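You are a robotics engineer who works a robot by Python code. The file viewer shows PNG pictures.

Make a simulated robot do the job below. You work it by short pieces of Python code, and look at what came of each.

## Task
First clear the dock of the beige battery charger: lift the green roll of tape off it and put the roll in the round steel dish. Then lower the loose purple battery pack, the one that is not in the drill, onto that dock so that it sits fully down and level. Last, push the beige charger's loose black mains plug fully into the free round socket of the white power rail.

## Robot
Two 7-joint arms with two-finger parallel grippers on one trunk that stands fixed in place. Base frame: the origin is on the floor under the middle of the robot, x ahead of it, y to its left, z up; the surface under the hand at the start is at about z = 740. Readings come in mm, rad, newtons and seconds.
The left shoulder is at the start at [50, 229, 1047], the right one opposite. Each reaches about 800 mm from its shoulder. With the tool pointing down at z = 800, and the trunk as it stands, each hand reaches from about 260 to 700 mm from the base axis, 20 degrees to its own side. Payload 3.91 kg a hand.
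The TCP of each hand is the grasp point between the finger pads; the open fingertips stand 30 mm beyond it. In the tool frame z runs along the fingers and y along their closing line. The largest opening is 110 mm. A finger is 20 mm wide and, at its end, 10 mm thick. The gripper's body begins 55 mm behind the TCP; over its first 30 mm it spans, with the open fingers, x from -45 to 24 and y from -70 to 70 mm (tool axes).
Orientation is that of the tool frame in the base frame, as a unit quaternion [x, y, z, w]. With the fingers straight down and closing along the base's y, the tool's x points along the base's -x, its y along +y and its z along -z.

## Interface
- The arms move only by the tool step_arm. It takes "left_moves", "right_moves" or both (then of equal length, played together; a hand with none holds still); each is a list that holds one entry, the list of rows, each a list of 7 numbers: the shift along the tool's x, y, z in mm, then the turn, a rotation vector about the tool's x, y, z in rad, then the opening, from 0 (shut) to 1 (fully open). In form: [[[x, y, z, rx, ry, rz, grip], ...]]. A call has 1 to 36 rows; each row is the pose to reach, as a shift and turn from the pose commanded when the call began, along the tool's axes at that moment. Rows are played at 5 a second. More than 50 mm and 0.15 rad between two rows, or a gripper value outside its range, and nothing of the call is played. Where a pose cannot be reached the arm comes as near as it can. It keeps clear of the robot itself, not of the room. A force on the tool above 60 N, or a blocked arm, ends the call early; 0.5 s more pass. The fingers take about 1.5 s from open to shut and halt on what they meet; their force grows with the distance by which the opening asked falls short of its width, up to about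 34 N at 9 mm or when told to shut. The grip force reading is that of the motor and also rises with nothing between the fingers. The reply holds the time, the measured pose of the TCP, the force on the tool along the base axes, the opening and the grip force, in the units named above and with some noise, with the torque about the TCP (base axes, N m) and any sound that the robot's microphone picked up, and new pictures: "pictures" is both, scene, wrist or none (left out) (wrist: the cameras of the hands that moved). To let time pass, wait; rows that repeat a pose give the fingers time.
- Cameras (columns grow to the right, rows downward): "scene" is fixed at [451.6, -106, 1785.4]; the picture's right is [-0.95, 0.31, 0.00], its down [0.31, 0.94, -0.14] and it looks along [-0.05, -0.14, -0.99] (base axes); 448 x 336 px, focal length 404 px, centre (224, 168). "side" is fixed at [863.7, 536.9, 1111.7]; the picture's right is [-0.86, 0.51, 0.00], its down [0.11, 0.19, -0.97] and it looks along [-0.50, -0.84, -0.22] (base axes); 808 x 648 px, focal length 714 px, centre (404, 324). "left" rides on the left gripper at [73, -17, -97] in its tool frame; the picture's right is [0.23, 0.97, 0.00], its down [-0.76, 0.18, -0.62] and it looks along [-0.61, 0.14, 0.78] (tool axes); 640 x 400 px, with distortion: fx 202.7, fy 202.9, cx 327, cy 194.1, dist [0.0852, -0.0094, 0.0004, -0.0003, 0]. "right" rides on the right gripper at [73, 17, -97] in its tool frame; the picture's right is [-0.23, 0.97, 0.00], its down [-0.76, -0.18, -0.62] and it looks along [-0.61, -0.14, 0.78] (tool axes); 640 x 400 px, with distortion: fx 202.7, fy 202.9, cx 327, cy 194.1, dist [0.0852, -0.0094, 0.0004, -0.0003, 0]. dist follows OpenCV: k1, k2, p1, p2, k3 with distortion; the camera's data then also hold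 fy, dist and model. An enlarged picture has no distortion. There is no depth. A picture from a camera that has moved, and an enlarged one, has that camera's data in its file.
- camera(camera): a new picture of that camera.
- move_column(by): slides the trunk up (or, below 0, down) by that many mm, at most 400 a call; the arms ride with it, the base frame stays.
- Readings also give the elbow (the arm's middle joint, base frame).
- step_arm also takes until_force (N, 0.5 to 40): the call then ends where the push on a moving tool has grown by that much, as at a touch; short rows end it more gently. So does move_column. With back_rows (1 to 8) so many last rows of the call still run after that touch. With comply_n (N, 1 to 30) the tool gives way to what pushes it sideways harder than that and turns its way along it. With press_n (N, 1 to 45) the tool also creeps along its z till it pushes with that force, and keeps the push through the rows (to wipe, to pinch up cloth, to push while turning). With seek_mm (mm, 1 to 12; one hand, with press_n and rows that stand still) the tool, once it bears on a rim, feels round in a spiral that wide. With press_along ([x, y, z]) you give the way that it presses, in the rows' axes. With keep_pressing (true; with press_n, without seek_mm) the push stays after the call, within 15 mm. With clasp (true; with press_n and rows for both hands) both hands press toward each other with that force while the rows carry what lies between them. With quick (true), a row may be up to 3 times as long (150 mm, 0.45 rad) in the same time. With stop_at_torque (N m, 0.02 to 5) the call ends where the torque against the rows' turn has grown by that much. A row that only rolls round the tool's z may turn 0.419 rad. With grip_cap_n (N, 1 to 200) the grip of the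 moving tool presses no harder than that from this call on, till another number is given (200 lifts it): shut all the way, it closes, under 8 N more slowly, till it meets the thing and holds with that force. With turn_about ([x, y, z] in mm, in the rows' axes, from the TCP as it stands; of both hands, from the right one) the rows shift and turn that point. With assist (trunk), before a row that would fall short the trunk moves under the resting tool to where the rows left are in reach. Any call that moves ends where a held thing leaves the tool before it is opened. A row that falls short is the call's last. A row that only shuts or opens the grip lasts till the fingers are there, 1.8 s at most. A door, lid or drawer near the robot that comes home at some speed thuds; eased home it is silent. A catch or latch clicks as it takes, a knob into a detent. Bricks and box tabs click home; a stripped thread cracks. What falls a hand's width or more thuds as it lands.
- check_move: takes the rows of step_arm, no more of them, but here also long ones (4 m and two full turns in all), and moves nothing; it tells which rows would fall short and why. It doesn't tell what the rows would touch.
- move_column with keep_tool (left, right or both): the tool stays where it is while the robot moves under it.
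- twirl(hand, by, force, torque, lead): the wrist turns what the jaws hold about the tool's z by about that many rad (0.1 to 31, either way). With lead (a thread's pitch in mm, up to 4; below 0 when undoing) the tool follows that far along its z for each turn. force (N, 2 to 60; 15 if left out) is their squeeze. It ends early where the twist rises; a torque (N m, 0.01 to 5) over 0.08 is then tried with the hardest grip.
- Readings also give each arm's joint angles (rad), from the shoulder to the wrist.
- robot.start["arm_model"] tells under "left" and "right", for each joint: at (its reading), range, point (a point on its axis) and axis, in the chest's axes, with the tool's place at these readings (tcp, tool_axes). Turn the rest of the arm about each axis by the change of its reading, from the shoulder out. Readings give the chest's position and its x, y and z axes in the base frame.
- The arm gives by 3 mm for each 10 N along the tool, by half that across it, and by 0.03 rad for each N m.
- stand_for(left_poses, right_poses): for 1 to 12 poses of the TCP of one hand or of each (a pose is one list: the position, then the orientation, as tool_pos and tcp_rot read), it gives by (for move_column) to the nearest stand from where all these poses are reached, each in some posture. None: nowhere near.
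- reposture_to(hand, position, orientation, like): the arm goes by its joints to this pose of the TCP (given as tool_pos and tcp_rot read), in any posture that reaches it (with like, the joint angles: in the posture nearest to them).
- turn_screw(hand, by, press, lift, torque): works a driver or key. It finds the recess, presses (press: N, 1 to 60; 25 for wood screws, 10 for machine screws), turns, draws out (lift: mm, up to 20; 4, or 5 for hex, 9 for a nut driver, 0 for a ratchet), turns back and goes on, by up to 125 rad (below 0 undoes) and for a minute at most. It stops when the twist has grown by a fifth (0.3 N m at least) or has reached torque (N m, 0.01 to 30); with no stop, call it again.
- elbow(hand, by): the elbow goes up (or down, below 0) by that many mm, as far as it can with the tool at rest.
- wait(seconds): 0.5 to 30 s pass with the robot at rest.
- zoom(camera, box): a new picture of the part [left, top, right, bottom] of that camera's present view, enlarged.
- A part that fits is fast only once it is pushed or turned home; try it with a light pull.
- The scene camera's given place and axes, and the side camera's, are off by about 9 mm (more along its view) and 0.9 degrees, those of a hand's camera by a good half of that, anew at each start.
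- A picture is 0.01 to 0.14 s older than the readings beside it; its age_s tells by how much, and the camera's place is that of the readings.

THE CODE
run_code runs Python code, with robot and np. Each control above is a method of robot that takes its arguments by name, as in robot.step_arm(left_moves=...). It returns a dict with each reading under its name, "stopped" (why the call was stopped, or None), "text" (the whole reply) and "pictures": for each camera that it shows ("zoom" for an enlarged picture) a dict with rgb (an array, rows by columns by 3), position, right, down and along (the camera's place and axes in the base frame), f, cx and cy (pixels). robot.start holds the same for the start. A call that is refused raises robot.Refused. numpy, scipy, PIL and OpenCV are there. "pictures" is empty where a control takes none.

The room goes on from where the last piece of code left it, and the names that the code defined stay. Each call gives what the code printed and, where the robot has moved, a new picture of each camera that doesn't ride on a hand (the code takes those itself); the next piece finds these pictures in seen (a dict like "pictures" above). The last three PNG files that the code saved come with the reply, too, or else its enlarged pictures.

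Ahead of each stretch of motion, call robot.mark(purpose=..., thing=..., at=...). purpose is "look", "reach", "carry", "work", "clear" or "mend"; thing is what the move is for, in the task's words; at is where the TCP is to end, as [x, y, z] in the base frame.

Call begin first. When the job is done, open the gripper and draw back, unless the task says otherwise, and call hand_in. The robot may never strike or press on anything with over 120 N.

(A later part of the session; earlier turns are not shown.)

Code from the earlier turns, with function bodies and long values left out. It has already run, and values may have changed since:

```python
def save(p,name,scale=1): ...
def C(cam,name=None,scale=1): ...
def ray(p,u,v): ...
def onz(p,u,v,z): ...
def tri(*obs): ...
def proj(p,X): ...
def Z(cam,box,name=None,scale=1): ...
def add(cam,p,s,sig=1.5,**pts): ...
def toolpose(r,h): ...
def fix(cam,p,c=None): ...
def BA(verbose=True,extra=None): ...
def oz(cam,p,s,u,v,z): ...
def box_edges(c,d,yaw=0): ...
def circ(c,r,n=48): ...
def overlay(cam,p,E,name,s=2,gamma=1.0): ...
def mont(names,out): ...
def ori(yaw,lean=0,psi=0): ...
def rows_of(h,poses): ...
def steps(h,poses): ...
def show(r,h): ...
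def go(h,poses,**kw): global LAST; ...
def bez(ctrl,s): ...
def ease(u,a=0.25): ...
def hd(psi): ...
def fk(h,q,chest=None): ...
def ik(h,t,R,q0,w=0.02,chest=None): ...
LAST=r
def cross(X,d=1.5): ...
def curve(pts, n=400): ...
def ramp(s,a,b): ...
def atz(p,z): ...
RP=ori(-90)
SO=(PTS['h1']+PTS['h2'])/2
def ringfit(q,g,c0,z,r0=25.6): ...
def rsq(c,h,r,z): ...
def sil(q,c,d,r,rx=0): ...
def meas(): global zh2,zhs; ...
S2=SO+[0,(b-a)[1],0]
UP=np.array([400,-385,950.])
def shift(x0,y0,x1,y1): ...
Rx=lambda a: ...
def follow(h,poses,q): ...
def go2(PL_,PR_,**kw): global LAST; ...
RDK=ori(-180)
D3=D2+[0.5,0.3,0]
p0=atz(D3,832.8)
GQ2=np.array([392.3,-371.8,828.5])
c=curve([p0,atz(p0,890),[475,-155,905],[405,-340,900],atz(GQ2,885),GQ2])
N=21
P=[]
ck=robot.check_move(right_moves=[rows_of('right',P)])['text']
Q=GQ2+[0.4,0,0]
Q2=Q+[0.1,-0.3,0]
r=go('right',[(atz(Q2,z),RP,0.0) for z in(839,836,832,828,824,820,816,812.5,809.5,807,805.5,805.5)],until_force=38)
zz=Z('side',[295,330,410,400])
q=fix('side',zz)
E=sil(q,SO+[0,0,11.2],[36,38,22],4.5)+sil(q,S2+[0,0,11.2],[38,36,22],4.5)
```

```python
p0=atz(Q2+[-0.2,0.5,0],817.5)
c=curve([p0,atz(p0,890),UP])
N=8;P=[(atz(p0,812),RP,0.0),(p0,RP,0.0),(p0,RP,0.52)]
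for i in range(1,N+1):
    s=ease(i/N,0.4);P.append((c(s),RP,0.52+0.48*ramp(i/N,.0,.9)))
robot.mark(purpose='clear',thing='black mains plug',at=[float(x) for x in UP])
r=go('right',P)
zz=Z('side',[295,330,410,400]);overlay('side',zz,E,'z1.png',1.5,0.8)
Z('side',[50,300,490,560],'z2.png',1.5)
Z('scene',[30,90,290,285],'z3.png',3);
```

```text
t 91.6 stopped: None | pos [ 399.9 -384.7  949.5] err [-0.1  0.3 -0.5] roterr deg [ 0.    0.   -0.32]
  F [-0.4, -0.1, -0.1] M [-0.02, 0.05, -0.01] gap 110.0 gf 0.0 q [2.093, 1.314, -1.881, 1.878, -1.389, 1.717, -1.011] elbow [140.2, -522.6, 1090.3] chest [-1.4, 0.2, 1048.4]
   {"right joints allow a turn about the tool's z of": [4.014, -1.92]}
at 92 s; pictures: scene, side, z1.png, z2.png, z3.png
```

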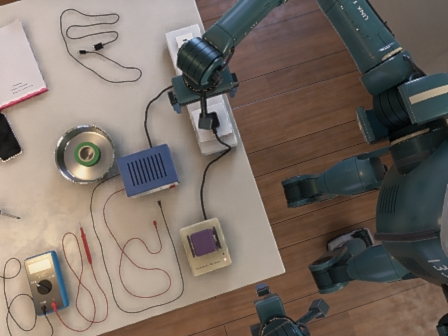

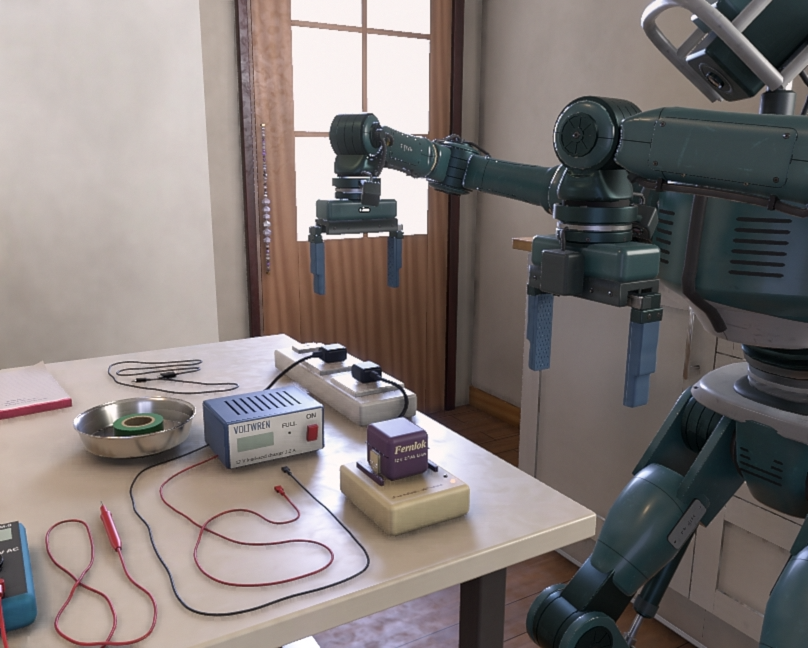

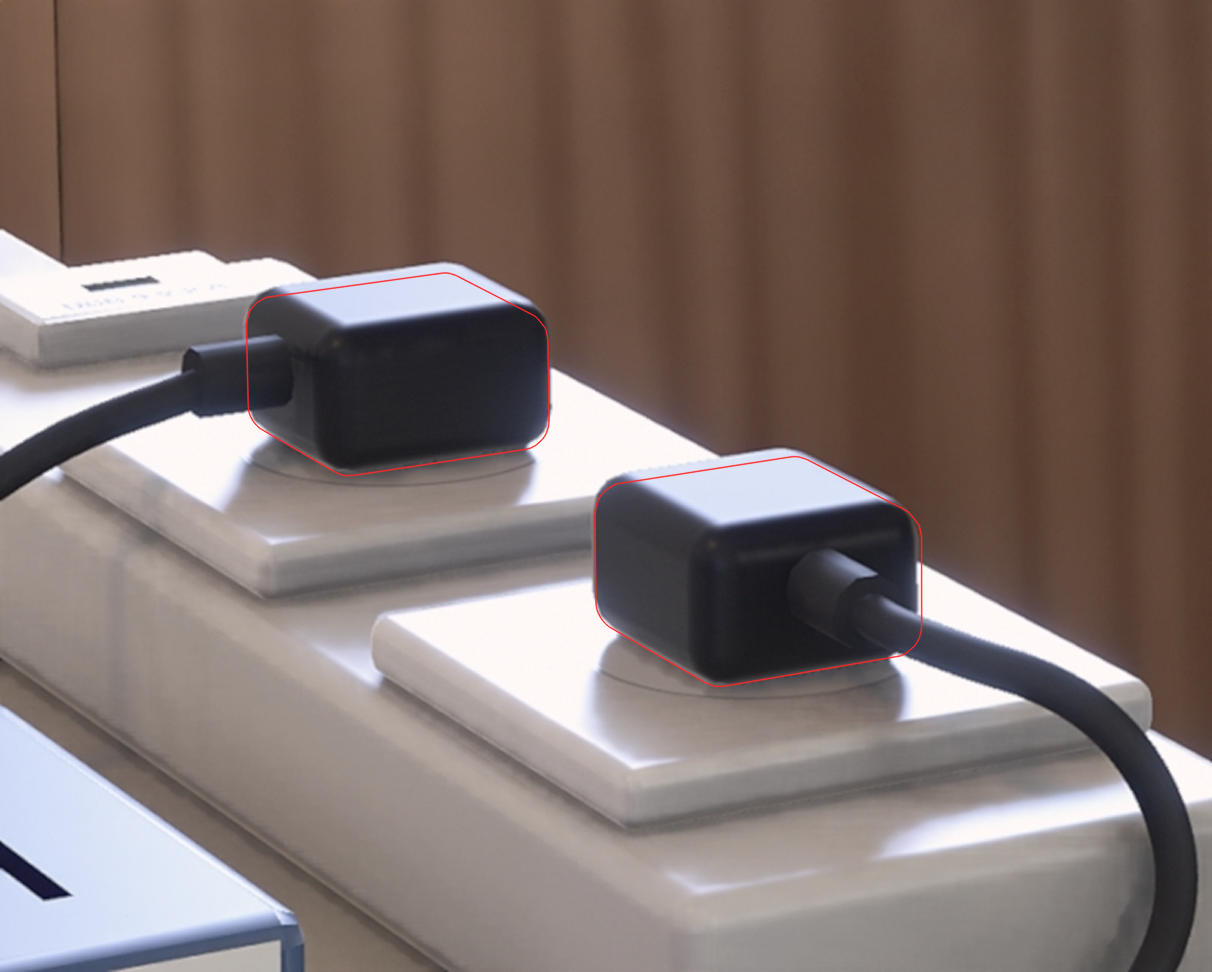

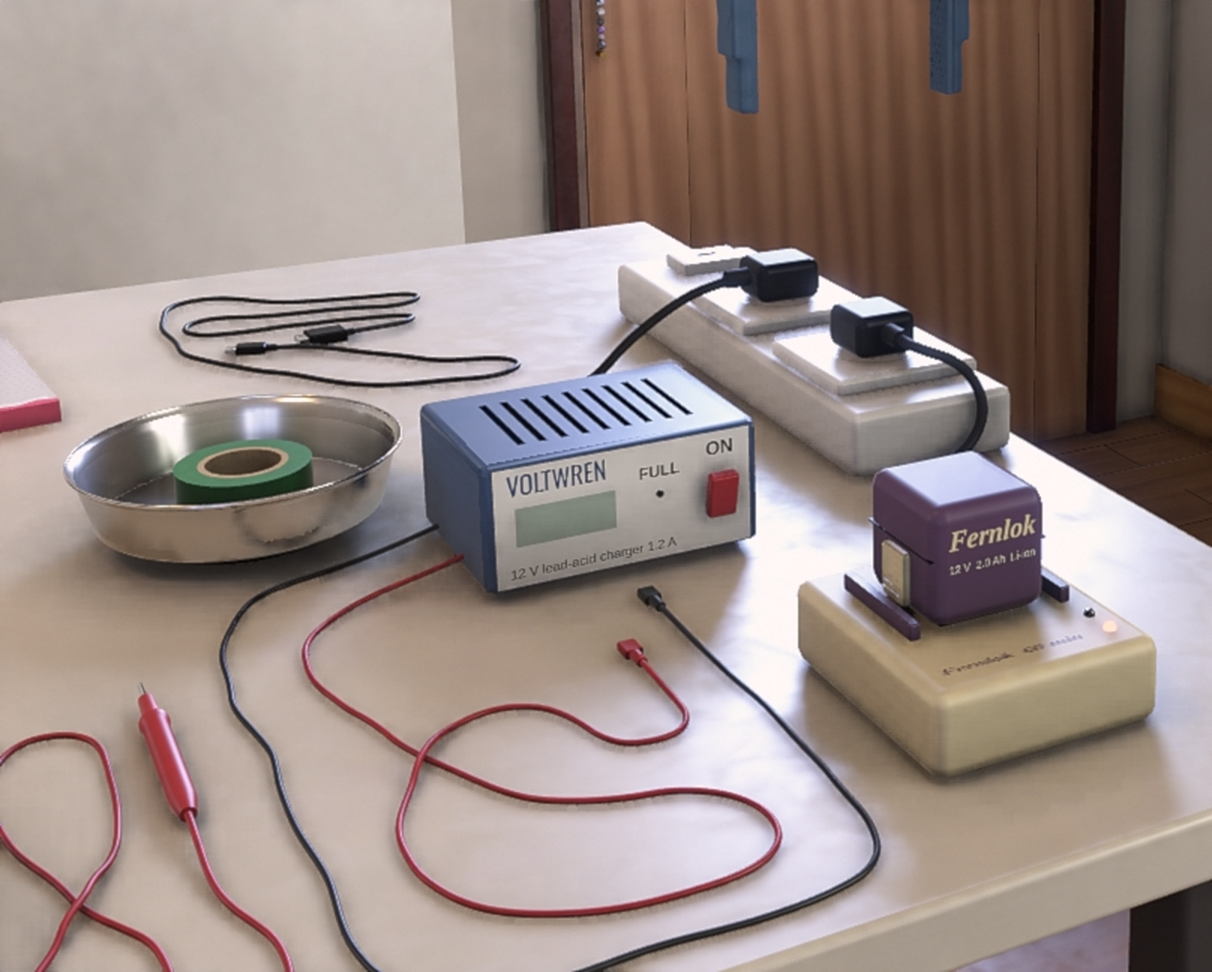

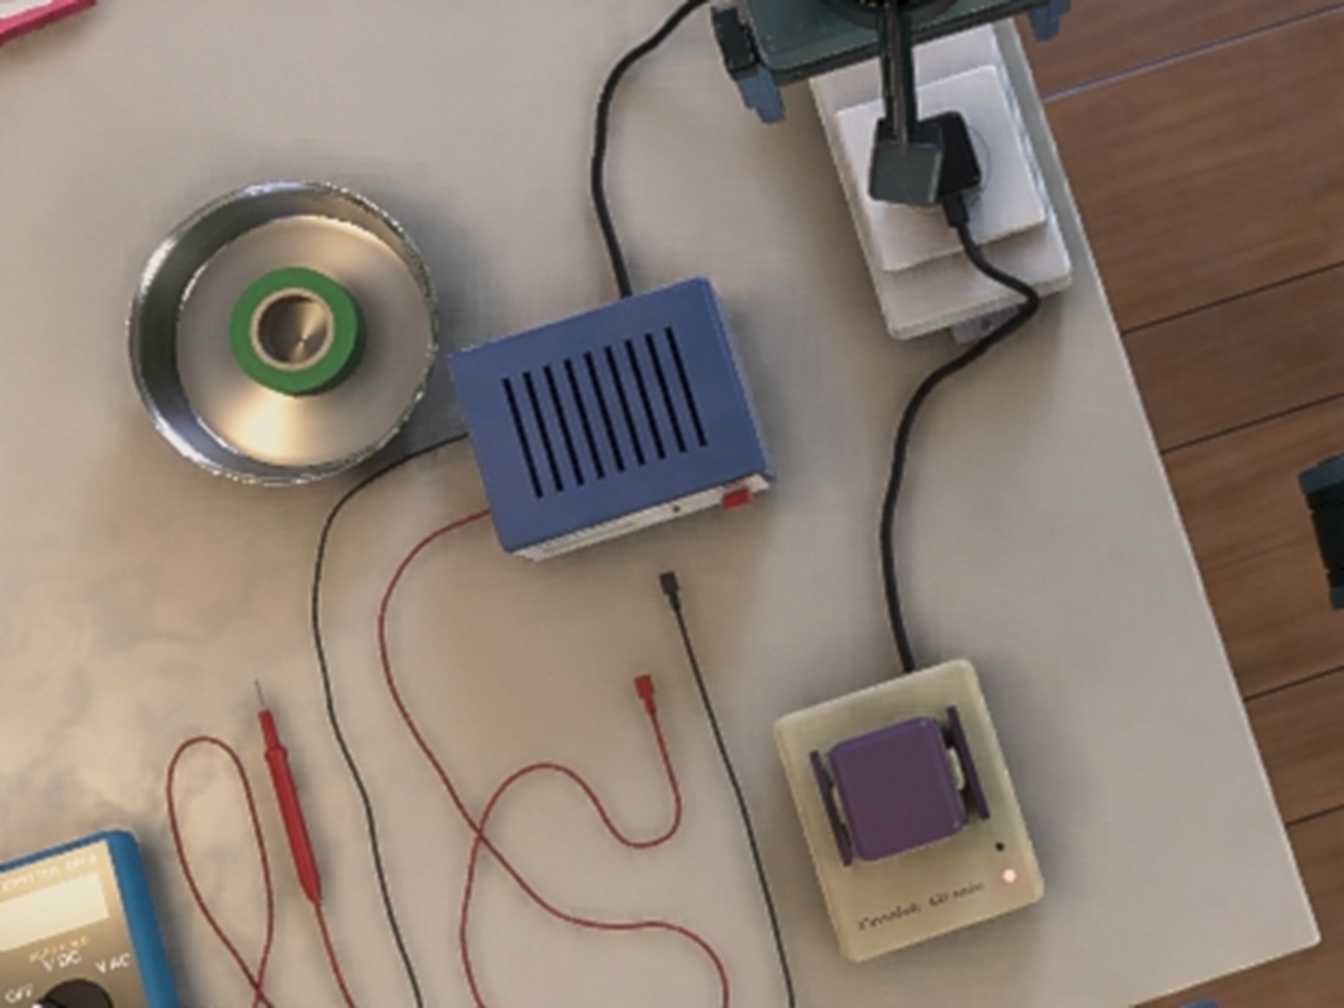

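Request:
hand_in()

```text
Handed in.
```

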